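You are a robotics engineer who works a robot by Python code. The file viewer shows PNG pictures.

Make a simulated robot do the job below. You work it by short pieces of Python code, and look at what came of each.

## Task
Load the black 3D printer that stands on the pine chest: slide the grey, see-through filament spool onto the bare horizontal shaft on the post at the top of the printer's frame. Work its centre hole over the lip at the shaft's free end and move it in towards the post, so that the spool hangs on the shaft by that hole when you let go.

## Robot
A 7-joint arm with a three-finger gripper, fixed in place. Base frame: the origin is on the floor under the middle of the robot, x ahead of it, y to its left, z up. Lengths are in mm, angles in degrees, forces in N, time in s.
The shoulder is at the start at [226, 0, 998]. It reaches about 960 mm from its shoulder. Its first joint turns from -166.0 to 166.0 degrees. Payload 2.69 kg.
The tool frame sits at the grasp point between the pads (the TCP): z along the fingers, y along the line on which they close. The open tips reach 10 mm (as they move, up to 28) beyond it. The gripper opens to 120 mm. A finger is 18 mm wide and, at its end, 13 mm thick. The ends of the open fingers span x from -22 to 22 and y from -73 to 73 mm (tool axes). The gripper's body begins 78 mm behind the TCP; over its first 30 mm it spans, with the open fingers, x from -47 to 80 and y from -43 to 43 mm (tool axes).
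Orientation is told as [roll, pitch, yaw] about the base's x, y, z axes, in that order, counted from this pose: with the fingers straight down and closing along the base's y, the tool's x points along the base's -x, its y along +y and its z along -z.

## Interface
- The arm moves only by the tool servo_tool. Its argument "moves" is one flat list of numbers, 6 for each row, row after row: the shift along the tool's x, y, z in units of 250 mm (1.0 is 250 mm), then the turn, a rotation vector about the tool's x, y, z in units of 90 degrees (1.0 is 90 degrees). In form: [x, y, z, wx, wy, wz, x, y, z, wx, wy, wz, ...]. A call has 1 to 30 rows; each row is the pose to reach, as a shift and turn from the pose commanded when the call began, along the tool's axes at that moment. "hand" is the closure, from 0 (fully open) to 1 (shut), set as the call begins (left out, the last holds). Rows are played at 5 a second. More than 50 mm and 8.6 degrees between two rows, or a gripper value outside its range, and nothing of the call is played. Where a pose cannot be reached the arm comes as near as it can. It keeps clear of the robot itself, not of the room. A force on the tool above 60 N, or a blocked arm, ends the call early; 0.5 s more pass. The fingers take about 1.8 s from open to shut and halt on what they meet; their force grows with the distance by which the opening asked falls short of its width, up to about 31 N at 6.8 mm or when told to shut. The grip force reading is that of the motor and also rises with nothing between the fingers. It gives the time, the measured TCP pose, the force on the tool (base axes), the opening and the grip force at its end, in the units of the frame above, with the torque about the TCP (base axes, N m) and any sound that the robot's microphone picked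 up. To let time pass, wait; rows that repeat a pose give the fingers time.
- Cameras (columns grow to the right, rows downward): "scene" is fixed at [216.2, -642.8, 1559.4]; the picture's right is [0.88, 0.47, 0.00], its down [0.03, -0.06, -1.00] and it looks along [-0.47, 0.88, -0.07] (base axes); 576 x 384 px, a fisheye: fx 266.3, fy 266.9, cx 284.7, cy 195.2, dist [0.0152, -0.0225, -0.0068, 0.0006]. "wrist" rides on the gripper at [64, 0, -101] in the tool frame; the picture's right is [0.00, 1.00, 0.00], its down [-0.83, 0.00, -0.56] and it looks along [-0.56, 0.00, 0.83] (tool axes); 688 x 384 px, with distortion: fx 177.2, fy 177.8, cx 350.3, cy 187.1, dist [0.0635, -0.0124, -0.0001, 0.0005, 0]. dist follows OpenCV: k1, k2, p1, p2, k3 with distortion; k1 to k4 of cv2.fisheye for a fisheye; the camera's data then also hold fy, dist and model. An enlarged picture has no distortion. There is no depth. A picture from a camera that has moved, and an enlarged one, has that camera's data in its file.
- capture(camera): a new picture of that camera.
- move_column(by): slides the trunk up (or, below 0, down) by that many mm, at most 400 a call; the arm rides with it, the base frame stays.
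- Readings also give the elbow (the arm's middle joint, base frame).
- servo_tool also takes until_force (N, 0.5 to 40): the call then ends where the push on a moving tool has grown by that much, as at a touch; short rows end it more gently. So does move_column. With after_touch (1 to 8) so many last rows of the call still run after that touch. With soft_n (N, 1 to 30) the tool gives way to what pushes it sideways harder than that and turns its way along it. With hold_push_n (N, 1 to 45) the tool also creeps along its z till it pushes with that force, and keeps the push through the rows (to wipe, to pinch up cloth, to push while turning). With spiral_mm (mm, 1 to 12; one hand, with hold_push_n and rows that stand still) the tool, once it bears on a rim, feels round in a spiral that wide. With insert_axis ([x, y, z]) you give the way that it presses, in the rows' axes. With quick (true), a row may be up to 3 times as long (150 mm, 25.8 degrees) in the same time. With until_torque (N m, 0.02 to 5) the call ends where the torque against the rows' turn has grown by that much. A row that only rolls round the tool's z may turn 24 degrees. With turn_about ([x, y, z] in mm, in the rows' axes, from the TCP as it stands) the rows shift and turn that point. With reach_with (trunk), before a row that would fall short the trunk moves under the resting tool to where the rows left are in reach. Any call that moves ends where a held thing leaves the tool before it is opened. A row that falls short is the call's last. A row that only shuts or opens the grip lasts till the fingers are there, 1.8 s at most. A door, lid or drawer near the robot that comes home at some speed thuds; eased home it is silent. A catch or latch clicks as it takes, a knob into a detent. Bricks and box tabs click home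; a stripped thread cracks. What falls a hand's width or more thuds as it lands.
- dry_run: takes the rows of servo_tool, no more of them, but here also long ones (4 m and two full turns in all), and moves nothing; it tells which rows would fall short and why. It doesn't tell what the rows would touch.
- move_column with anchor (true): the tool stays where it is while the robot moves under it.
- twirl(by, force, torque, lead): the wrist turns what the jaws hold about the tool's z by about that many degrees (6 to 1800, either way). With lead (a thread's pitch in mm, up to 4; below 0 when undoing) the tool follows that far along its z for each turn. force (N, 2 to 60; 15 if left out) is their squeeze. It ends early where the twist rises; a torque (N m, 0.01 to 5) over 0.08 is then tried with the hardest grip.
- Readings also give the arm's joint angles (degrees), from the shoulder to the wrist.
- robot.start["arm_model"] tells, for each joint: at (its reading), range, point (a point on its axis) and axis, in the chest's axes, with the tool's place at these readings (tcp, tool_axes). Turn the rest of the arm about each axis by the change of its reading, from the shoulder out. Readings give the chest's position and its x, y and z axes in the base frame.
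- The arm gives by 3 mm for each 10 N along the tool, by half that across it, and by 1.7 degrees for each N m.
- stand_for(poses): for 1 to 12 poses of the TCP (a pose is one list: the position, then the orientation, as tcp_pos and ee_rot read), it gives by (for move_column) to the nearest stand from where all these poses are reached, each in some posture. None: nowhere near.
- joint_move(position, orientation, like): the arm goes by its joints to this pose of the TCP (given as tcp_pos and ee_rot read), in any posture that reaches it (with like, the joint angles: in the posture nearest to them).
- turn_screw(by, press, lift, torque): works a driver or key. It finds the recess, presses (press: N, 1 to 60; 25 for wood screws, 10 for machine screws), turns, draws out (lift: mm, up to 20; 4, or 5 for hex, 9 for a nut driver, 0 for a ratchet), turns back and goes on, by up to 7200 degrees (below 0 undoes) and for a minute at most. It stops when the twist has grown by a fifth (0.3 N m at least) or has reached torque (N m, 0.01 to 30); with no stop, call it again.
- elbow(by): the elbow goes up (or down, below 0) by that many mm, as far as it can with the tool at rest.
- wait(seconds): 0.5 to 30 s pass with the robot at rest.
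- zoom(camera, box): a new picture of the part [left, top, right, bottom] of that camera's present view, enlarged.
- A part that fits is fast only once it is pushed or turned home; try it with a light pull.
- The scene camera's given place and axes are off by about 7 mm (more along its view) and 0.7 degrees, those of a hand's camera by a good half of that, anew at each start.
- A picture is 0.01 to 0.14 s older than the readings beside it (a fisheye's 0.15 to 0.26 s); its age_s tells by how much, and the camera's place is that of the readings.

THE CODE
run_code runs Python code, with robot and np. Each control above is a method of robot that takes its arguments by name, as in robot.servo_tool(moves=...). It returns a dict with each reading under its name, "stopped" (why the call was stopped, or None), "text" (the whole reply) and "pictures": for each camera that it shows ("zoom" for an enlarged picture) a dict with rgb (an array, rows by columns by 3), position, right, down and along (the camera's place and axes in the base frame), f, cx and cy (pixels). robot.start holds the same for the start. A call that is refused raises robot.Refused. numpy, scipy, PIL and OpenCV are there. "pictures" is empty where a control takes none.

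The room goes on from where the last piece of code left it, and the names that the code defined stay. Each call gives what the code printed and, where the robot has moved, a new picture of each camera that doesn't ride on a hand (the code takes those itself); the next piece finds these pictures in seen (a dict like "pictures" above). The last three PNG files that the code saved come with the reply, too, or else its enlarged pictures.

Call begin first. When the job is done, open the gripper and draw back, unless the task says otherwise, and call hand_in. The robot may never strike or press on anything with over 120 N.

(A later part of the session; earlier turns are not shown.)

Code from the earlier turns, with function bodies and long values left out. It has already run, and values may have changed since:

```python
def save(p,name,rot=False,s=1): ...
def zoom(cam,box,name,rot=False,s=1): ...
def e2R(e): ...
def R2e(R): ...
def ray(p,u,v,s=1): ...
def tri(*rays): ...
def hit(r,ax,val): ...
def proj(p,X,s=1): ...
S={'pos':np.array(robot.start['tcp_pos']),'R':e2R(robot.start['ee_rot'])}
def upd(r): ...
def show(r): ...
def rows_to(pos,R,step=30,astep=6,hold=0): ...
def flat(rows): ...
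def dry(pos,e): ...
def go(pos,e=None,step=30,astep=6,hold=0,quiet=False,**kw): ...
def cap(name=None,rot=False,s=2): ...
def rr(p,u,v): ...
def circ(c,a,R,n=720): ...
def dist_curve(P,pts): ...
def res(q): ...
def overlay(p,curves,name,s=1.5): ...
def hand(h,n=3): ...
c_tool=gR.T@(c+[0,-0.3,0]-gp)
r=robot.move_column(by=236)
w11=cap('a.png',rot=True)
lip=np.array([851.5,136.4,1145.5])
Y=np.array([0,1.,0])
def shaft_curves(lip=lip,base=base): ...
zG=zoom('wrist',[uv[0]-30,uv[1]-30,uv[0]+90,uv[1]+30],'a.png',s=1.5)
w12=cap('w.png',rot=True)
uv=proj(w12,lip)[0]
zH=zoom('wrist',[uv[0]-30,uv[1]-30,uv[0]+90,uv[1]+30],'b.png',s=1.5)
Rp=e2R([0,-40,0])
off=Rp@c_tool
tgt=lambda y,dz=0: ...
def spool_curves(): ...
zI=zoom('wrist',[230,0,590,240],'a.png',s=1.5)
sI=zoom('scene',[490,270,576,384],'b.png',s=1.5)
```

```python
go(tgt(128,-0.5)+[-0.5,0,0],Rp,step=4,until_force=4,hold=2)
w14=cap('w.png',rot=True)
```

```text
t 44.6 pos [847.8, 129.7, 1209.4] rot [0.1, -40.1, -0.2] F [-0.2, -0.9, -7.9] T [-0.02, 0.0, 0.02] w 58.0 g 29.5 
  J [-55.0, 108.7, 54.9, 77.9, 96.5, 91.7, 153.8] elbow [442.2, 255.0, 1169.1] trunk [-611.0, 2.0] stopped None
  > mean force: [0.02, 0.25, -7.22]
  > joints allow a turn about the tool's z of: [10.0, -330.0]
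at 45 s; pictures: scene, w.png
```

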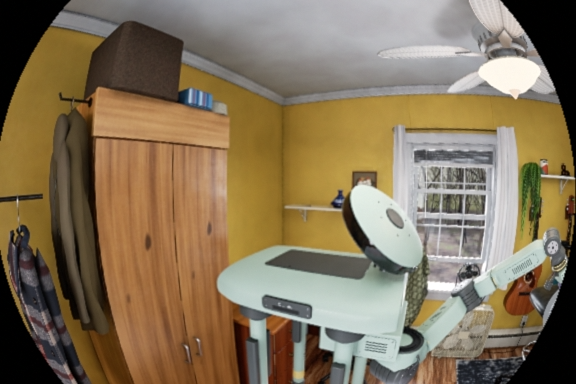

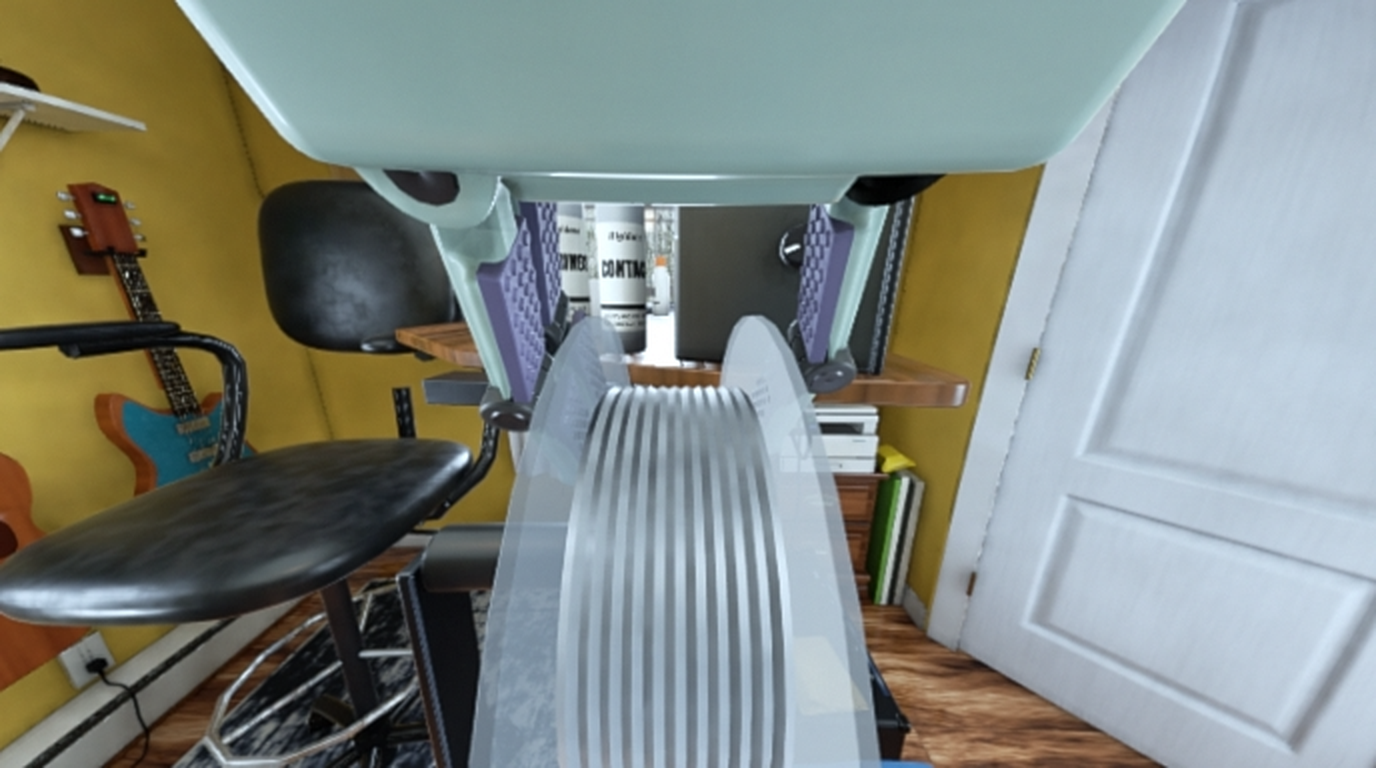

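```python
go(tgt(182,-1),Rp,step=4,until_force=3,hold=2)
w15=cap('w.png',rot=True)
zJ=zoom('wrist',[230,0,590,240],'a.png',s=1.5);overlay(zJ,shaft_curves()+spool_curves(),'a.png')
sJ=zoom('scene',[490,270,576,384],'b.png',s=1.5)
```

```text
t 48.0 pos [846.5, 180.7, 1211.9] rot [0.2, -40.0, 0.3] F [-0.2, 0.5, -7.5] T [-0.01, 0.03, -0.01] w 58.0 g 29.2 
  J [-58.0, 108.0, 54.3, 74.1, 95.8, 91.2, 159.9] elbow [428.2, 270.5, 1162.9] trunk [-611.0, 2.0] stopped None
  > mean force: [-0.13, -0.07, -7.43]
  > joints allow a turn about the tool's z of: [10.0, -340.0]
at 48 s; pictures: scene, w.png, a.png, b.png
```

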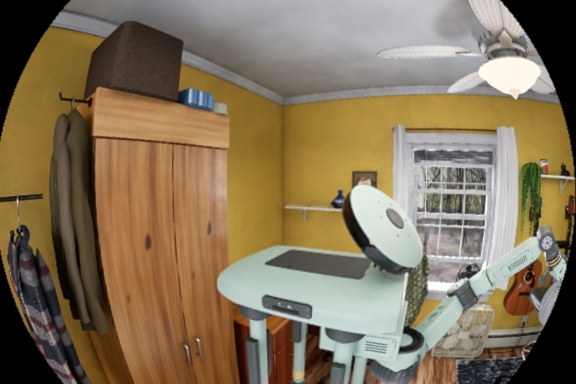

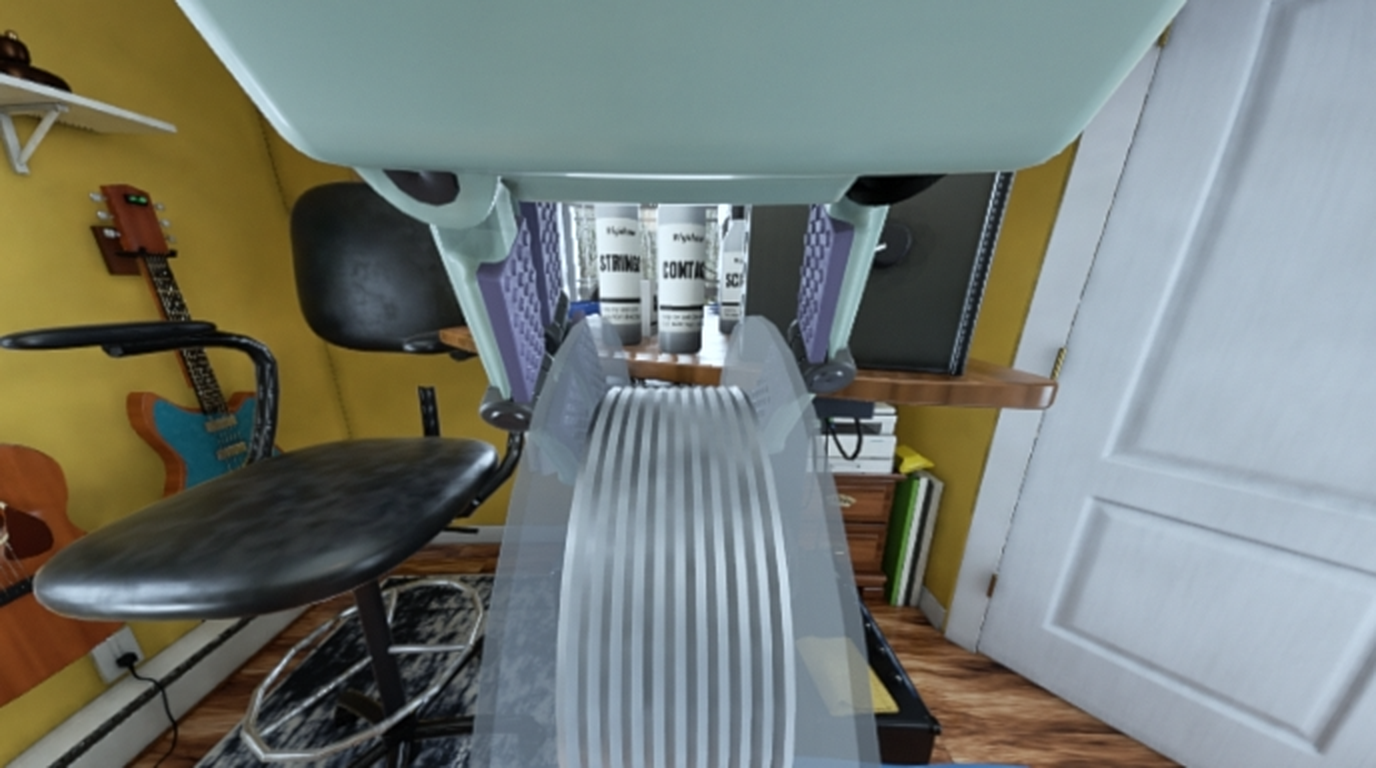

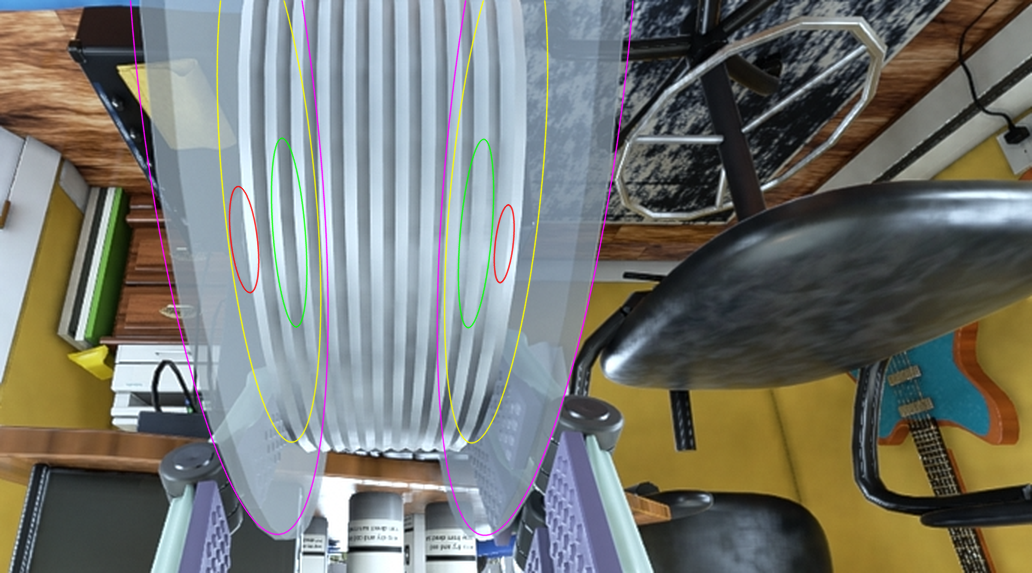

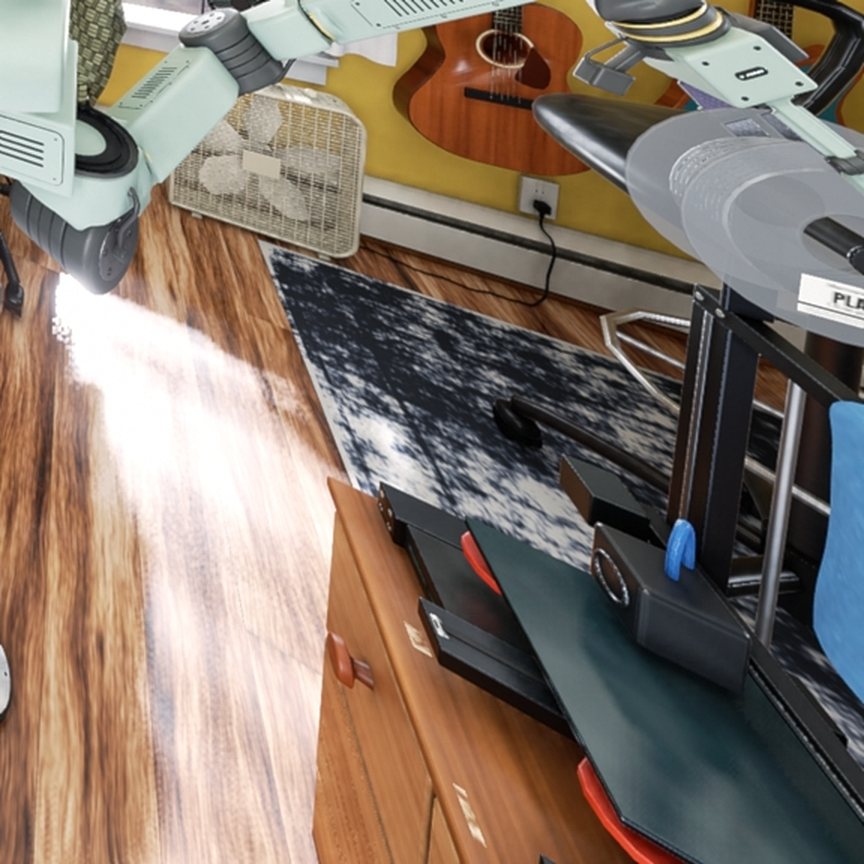

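```python
go([847,183,1203],Rp,step=2,until_force=3,hold=2)
go([847,183,1190],Rp,step=0.8,until_force=4)
r=robot.wait(seconds=1);upd(r);show(r)
```

```text
t 49.6 pos [846.4, 183.9, 1204.3] rot [0.2, -39.8, -0.4] F [0.7, 0.0, -7.0] T [-0.03, 0.01, 0.02] w 58.0 g 30.2 
  J [-58.4, 107.2, 54.5, 74.9, 95.8, 90.7, 160.2] elbow [428.4, 273.2, 1159.4] trunk [-611.0, 2.0] stopped None
  > mean force: [0.25, 0.29, -7.45]
  > joints allow a turn about the tool's z of: [10.0, -340.0]
t 53.6 pos [847.3, 182.8, 1192.6] rot [-0.2, -40.4, -0.1] F [1.0, 0.0, -5.5] T [0.06, -0.03, -0.03] w 58.0 g 29.5 
  J [-59.3, 105.8, 54.8, 77.2, 96.2, 89.6, 159.4] elbow [424.0, 280.0, 1153.0] trunk [-611.0, 2.0] stopped stopped in row 17: the force on the tool changed by as much as was asked; the commanded pose now lies on the row's line, as far along as the tool got
  > joints allow a turn about the tool's z of: [10.0, -340.0]
  > stopped in row 17: the force on the tool changed by as much as was asked; the commanded pose now lies on the row's line, as far along as the tool got
t 54.6 pos [848.1, 182.7, 1192.0] rot [0.0, -40.3, 0.1] F [0.5, -0.5, -5.5] T [0.08, -0.02, 0.0] w 58.0 g 29.4 
  J [-59.2, 105.9, 55.0, 77.2, 96.4, 89.6, 158.9] elbow [423.4, 277.8, 1151.2] trunk [-611.0, 2.0] stopped None
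  > mean force: [0.43, 0.0, -5.83]
at 55 s; pictures: scene
```

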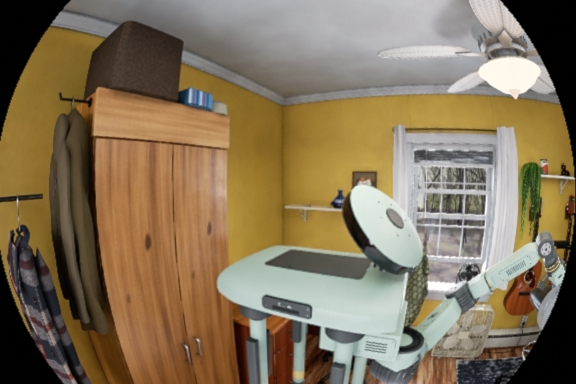

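```python
def rel(d,n=2,hold=3,**kw):
    dt=S['R'].T@np.array(d,float)
    rows=[np.r_[dt*i/n/250,0,0,0] for i in range(1,n+1)];rows+=[rows[-1]]*hold
    r=robot.servo_tool(moves=flat(rows),**kw);upd(r);show(r);return r
for i in range(4):
    r=rel([0,0,-0.7])
    if r['mean force'][2]>-1.5: break
w16=cap('w.png',rot=True)
sK=zoom('scene',[490,270,576,384],'b.png',s=1.5)
```

```text
t 55.7 pos [847.8, 181.3, 1191.8] rot [0.0, -40.3, 0.1] F [0.8, -0.2, -4.8] T [0.06, -0.05, -0.01] w 58.0 g 29.1 
  J [-59.3, 106.0, 55.0, 77.3, 96.4, 89.6, 158.9] elbow [423.4, 277.8, 1151.2] trunk [-611.0, 2.0] stopped None
  > mean force: [0.95, 0.19, -5.42]
  > joints allow a turn about the tool's z of: [10.0, -340.0]
t 56.8 pos [847.8, 181.1, 1191.8] rot [0.0, -40.3, 0.1] F [0.1, 0.7, -5.4] T [0.06, -0.03, -0.03] w 58.0 g 29.5 
  J [-59.3, 105.9, 55.0, 77.4, 96.4, 89.6, 158.8] elbow [423.4, 277.8, 1151.2] trunk [-611.0, 2.0] stopped None
  > mean force: [0.52, 0.08, -5.67]
  > joints allow a turn about the tool's z of: [10.0, -340.0]
t 57.9 pos [847.9, 180.8, 1191.7] rot [0.1, -40.4, 0.0] F [2.1, 0.1, -3.0] T [0.16, -0.03, -0.06] w 58.0 g 29.3 
  J [-59.4, 105.9, 55.0, 77.5, 96.5, 89.5, 158.8] elbow [424.4, 276.9, 1154.5] trunk [-611.0, 2.0] stopped None
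  > mean force: [1.18, 0.22, -3.14]
  > joints allow a turn about the tool's z of: [10.0, -340.0]
t 59.0 pos [847.7, 180.8, 1191.6] rot [0.4, -40.7, -0.2] F [2.8, 0.2, -0.3] T [0.2, -0.15, -0.11] w 58.0 g 30.1 
  J [-59.5, 105.8, 54.9, 77.8, 96.5, 89.3, 158.9] elbow [424.7, 281.0, 1153.6] trunk [-611.0, 2.0] stopped None
  > mean force: [3.28, -0.43, -0.35]
  > joints allow a turn about the tool's z of: [10.0, -340.0]
at 59 s; pictures: scene, w.png, b.png
```

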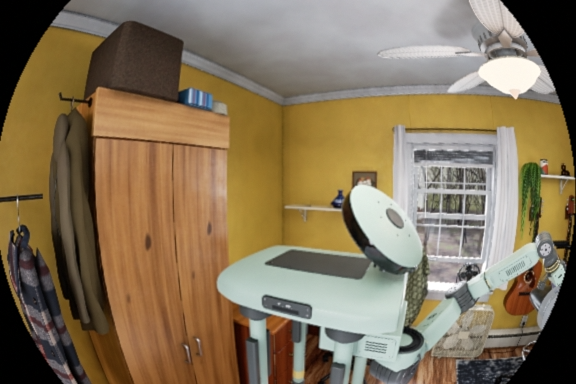

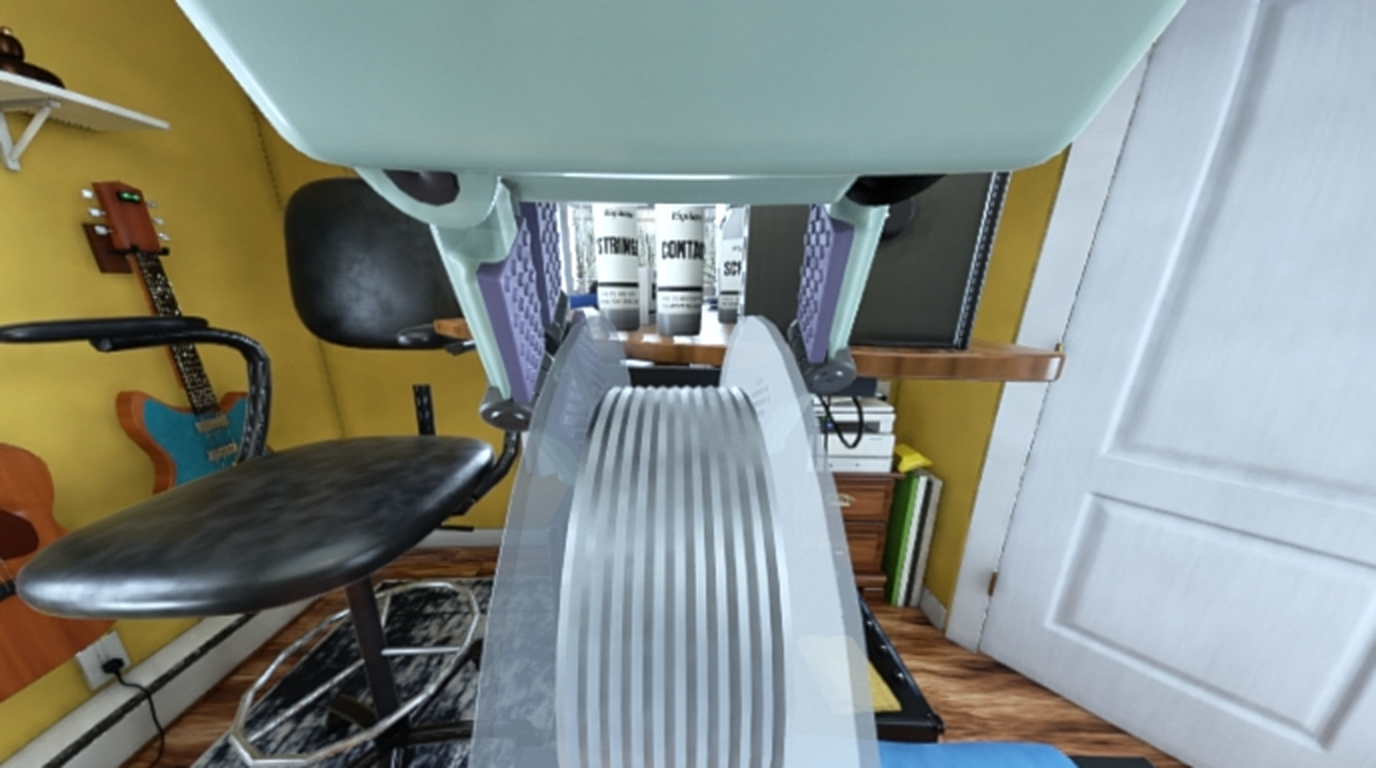

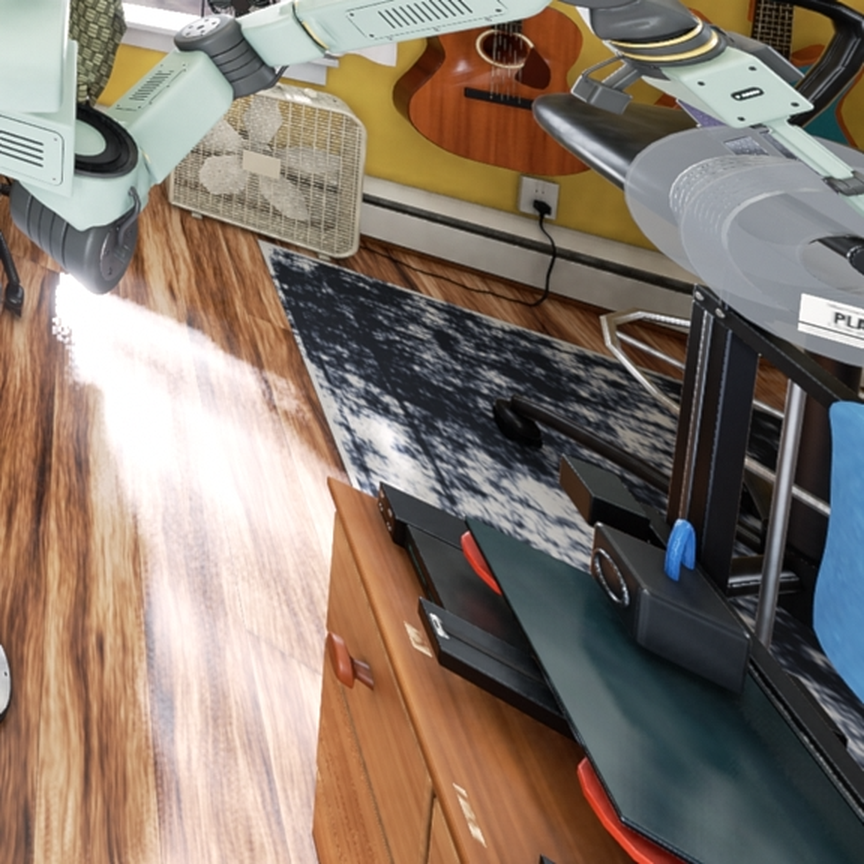

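```python
hand(0.49,4)
hand(0.38,5)
w17=cap('w.png',rot=True)
sK=zoom('scene',[490,270,576,384],'b.png',s=1.5)
```

```text
t 61.5 pos [847.4, 182.8, 1192.5] rot [0.1, -40.3, -0.2] F [-0.1, -0.1, 0.5] T [-0.02, 0.02, 0.01] w 60.8 g 0.0 
  J [-59.2, 106.0, 55.1, 77.2, 96.2, 89.6, 159.1] elbow [421.2, 276.5, 1149.5] trunk [-611.0, 3.0] stopped None
  > mean force: [0.15, 0.0, -1.01]
  > joints allow a turn about the tool's z of: [10.0, -340.0]
t 62.9 pos [847.4, 182.8, 1192.4] rot [0.1, -40.3, -0.2] F [-0.4, -0.1, -0.2] T [0.0, -0.04, -0.03] w 74.7 g 0.0 
  J [-59.2, 106.0, 55.1, 77.1, 96.2, 89.6, 159.1] elbow [421.2, 276.5, 1149.5] trunk [-611.0, 3.0] stopped None
  > mean force: [-0.26, 0.11, -0.05]
  > joints allow a turn about the tool's z of: [10.0, -340.0]
at 63 s; pictures: scene, w.png, b.png
```

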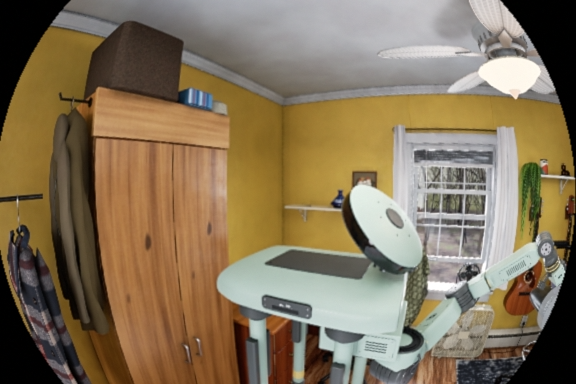

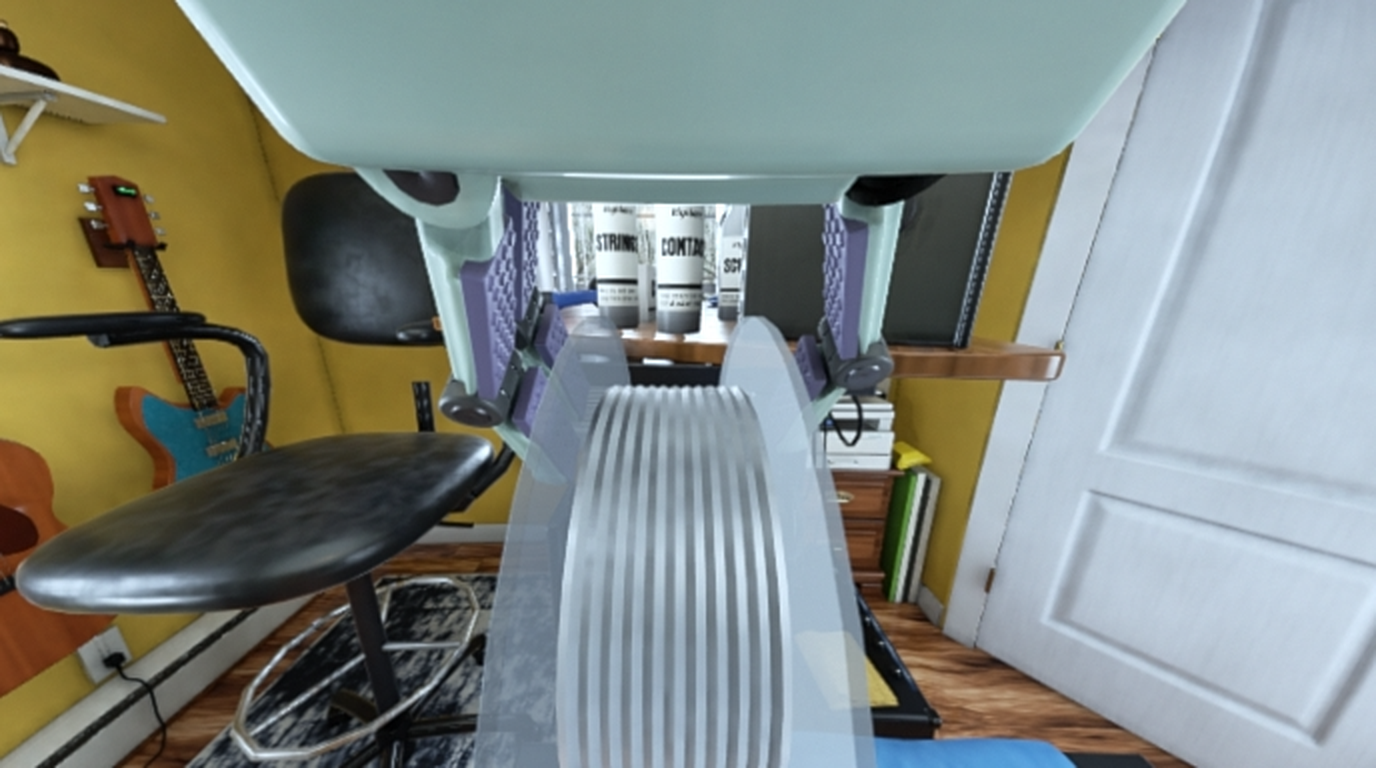

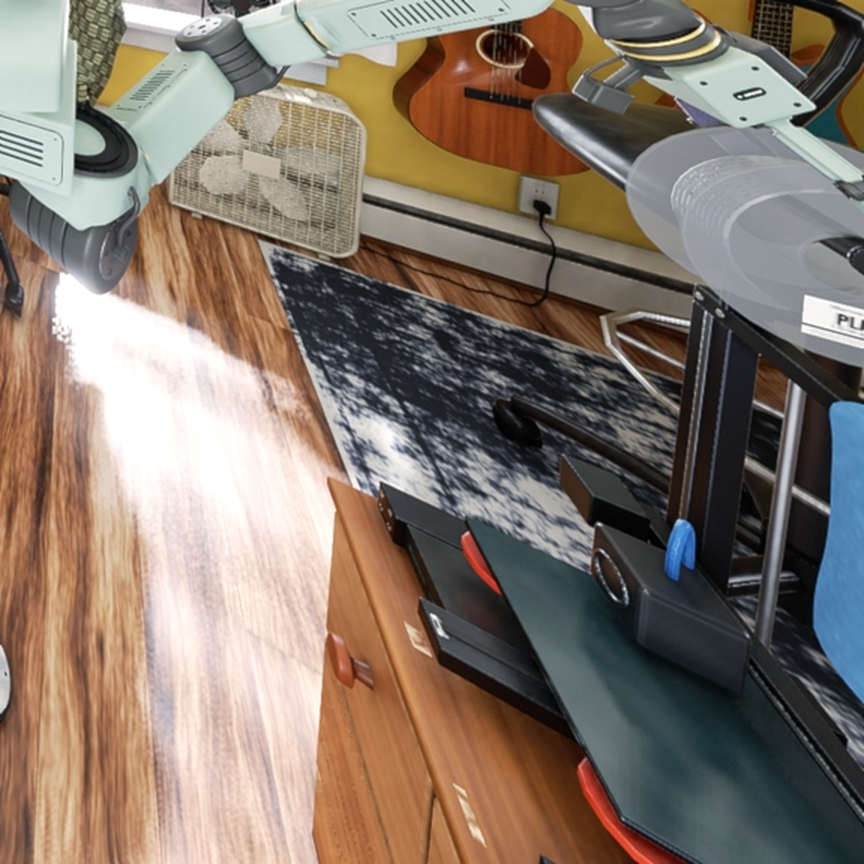

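```python
hand(0.2,3)
dry([740,183,1250],[0,-40,0])
go([825,183,1210],Rp,step=6,until_force=4)
go([740,183,1245],Rp,step=12,hand=0.0,until_force=5)
w18=cap('w.png',rot=True)
```

```text
t 64.0 pos [847.4, 182.8, 1192.4] rot [0.1, -40.3, -0.2] F [-1.1, -0.3, 1.0] T [0.01, -0.02, 0.04] w 95.5 g 0.1 
  J [-59.2, 106.0, 55.1, 77.1, 96.2, 89.6, 159.1] elbow [421.2, 276.5, 1149.5] trunk [-611.0, 3.0] stopped None
  > mean force: [-0.14, 0.12, -0.21]
  > joints allow a turn about the tool's z of: [10.0, -340.0]
every row is in reach
t 65.7 pos [826.6, 181.7, 1208.4] rot [-0.2, -39.8, 0.1] F [-0.1, 0.0, -0.4] T [-0.01, 0.03, 0.04] w 95.5 g 0.1 
  J [-61.1, 107.2, 53.2, 78.7, 94.2, 91.8, 158.3] elbow [413.6, 282.4, 1157.9] trunk [-611.0, 3.0] stopped None
  > joints allow a turn about the tool's z of: [10.0, -340.0]
t 70.1 pos [736.9, 183.0, 1244.9] rot [-0.1, -40.2, 0.3] F [0.4, -0.2, 0.4] T [-0.01, -0.01, -0.02] w 119.6 g 0.1 
  J [-70.6, 108.6, 45.2, 89.1, 88.1, 97.4, 153.9] elbow [360.2, 305.8, 1173.4] trunk [-611.0, 3.0] stopped None
  > joints allow a turn about the tool's z of: [10.0, -320.0]
at 70 s; pictures: scene, w.png
```

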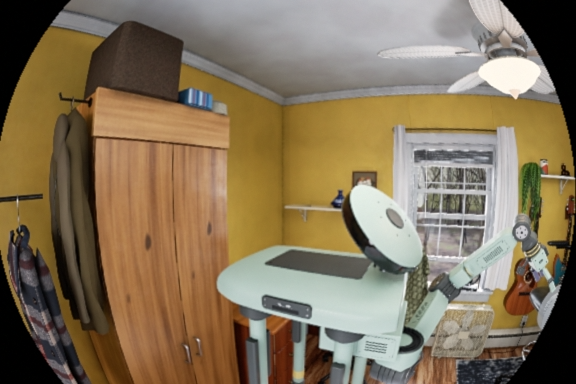

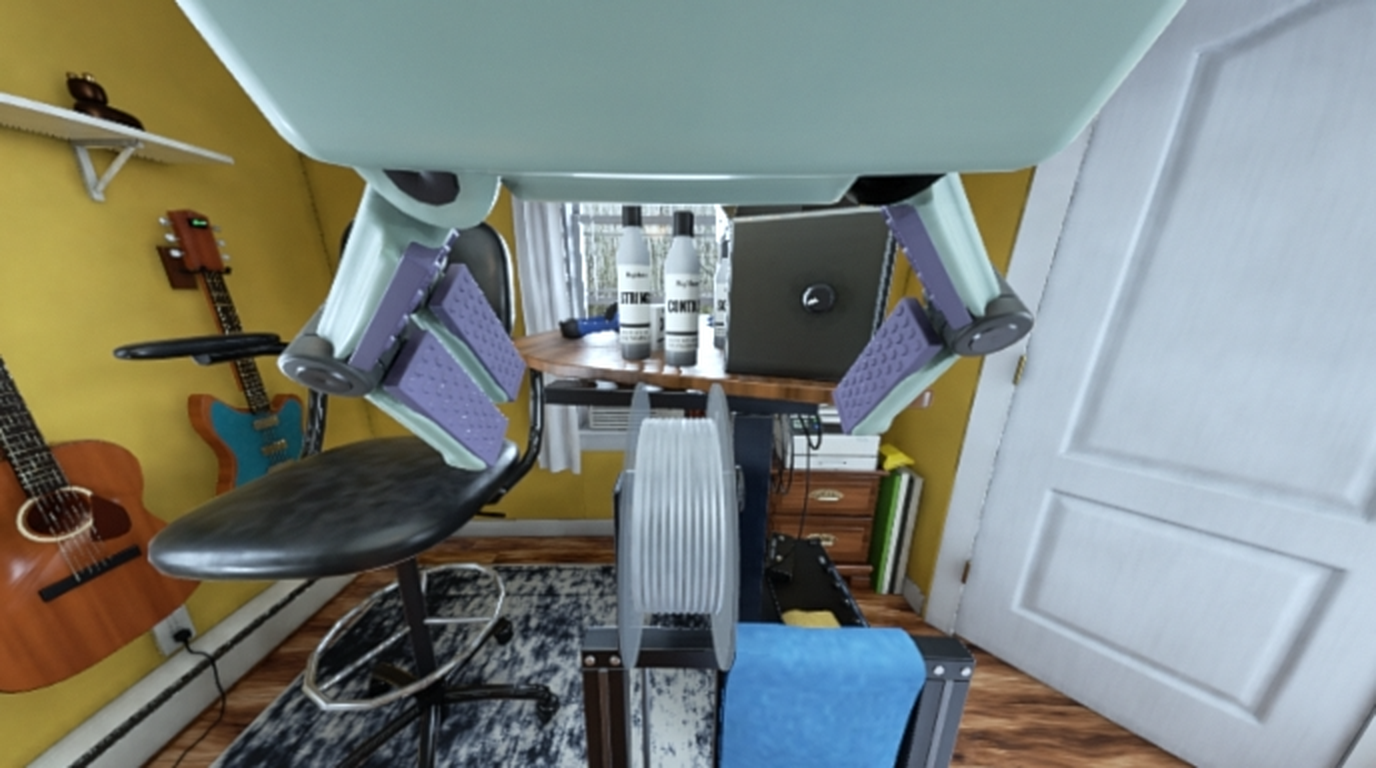

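```python
go([660,130,1220],Rp,step=20)
w19=cap()
uv=proj(w19,[852,180,1130])[0]
zL=zoom('wrist',[uv[0]-100,uv[1]-70,uv[0]+100,uv[1]+70],'a.png',rot=True,s=1.5)
go([600,-60,1130],[0,-25,0],step=25)
r=robot.wait(seconds=3);upd(r);show(r)
w20=cap('w.png',rot=True)
uv=proj(w20,[852,170,1130])[0]
zM=zoom('wrist',[uv[0]-100,uv[1]-70,uv[0]+100,uv[1]+70],'b.png',rot=True,s=1.5)
```

```text
t 71.6 pos [661.2, 129.6, 1218.4] rot [-0.1, -40.1, 0.1] F [1.1, 0.4, 0.0] T [-0.01, 0.04, 0.03] w 119.6 g 0.1 
  J [-76.3, 105.4, 38.9, 107.7, 83.0, 100.7, 141.0] elbow [328.5, 326.9, 1153.5] trunk [-611.0, 3.0] stopped None
  > joints allow a turn about the tool's z of: [30.0, -170.0]
t 73.8 pos [596.8, -59.2, 1130.4] rot [0.5, -24.9, 0.1] F [-0.7, 0.4, -0.5] T [-0.01, -0.01, 0.01] w 119.6 g 0.0 
  J [-61.4, 116.8, 47.7, 120.3, 68.4, 100.4, 109.1] elbow [395.7, 257.6, 1216.0] trunk [-611.0, 3.0] stopped None
  > joints allow a turn about the tool's z of: [60.0, -50.0]
t 76.8 pos [597.1, -59.0, 1130.4] rot [0.4, -24.8, 0.0] F [0.2, -0.6, 0.0] T [-0.01, 0.01, -0.06] w 119.6 g 0.1 
  J [-61.5, 116.6, 47.7, 120.3, 68.4, 100.4, 109.2] elbow [398.6, 261.2, 1216.3] trunk [-611.0, 3.0] stopped None
  > mean force: [-0.3, -0.07, -0.18]
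at 77 s; pictures: scene, a.png, w.png, b.png
```

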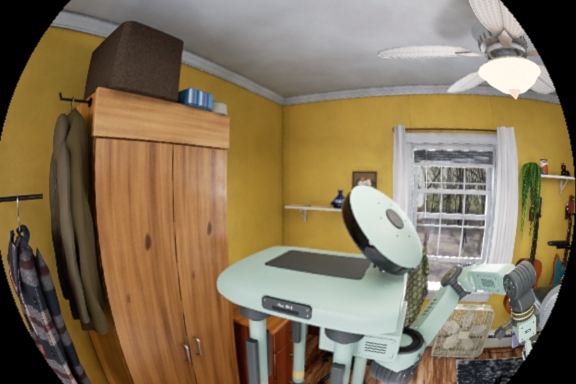

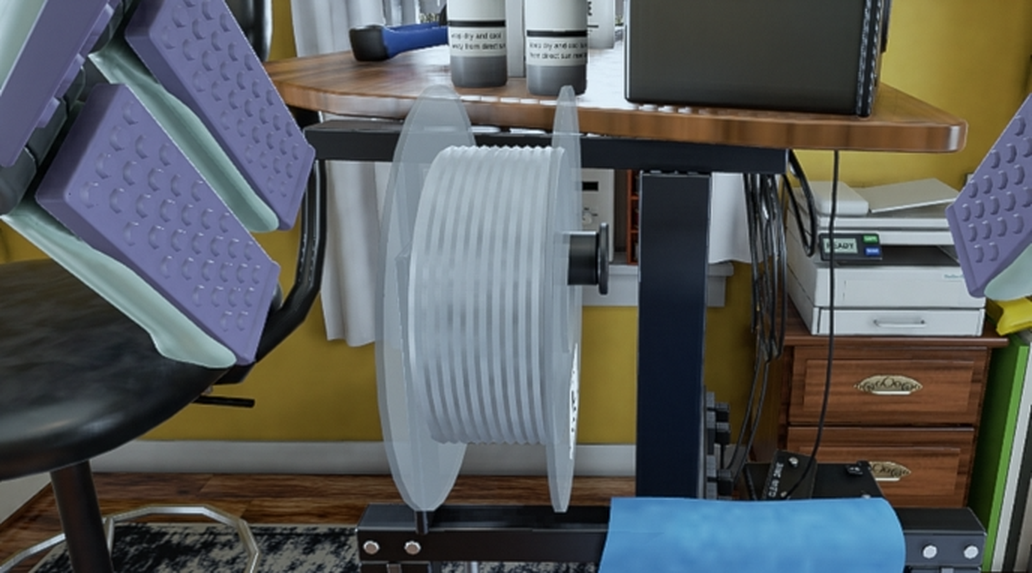

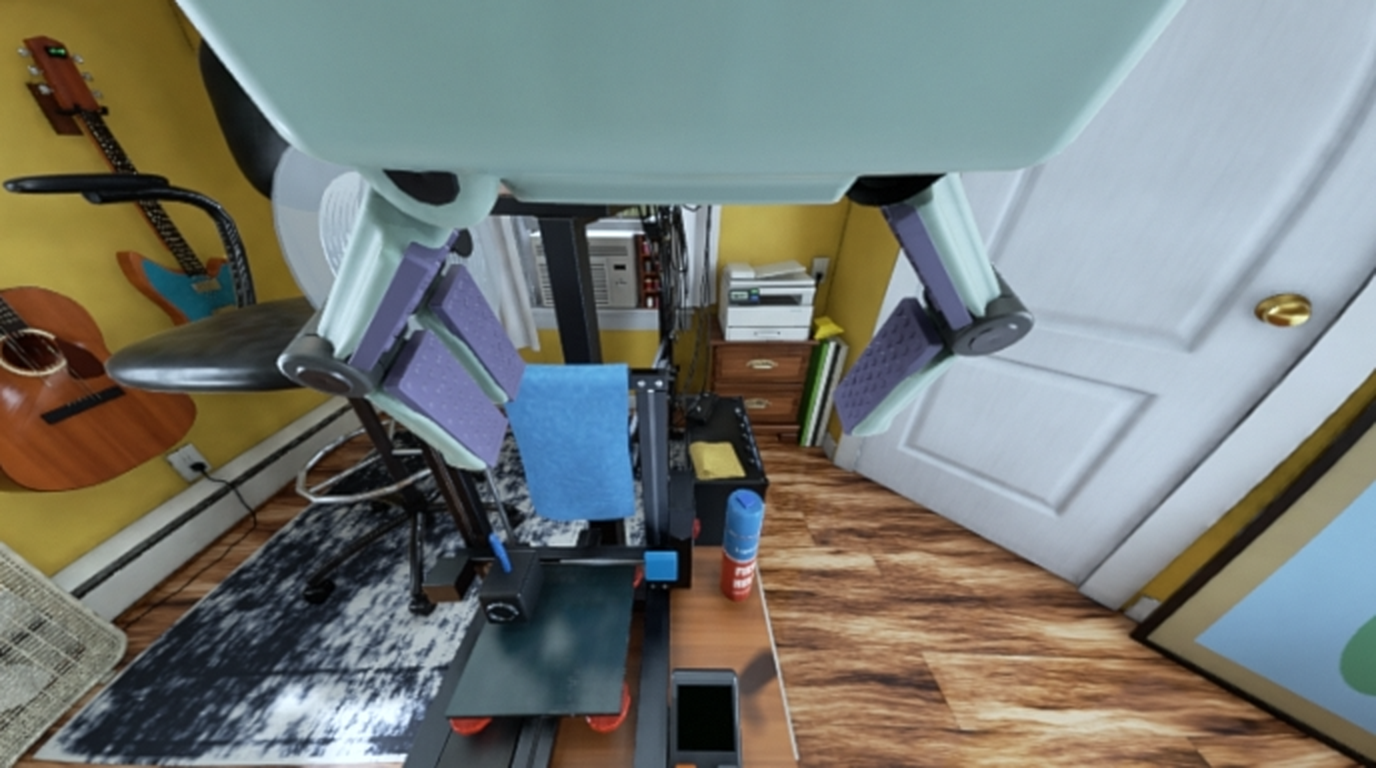

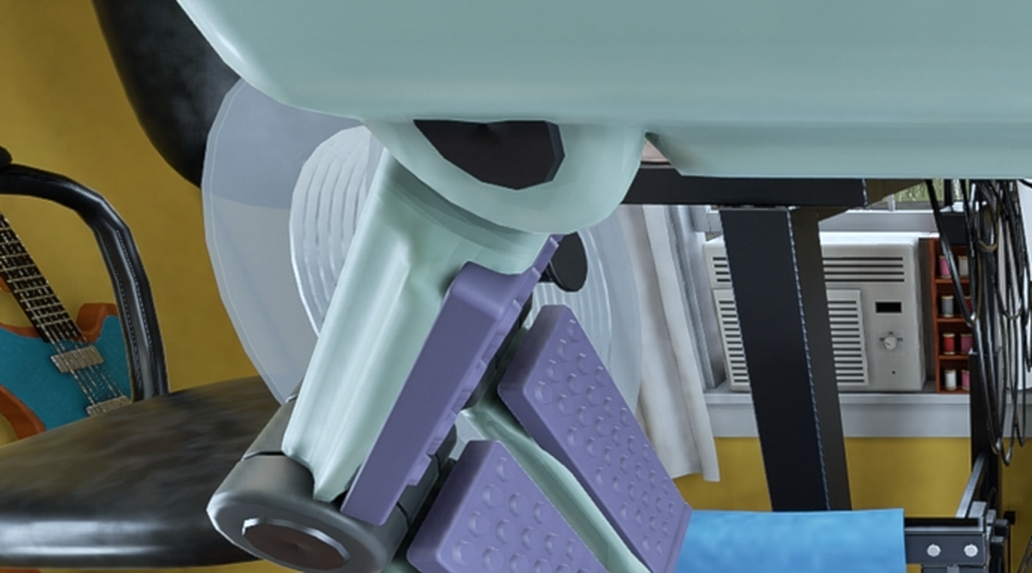

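Request:
hand_in()

```text
Handed in.
```

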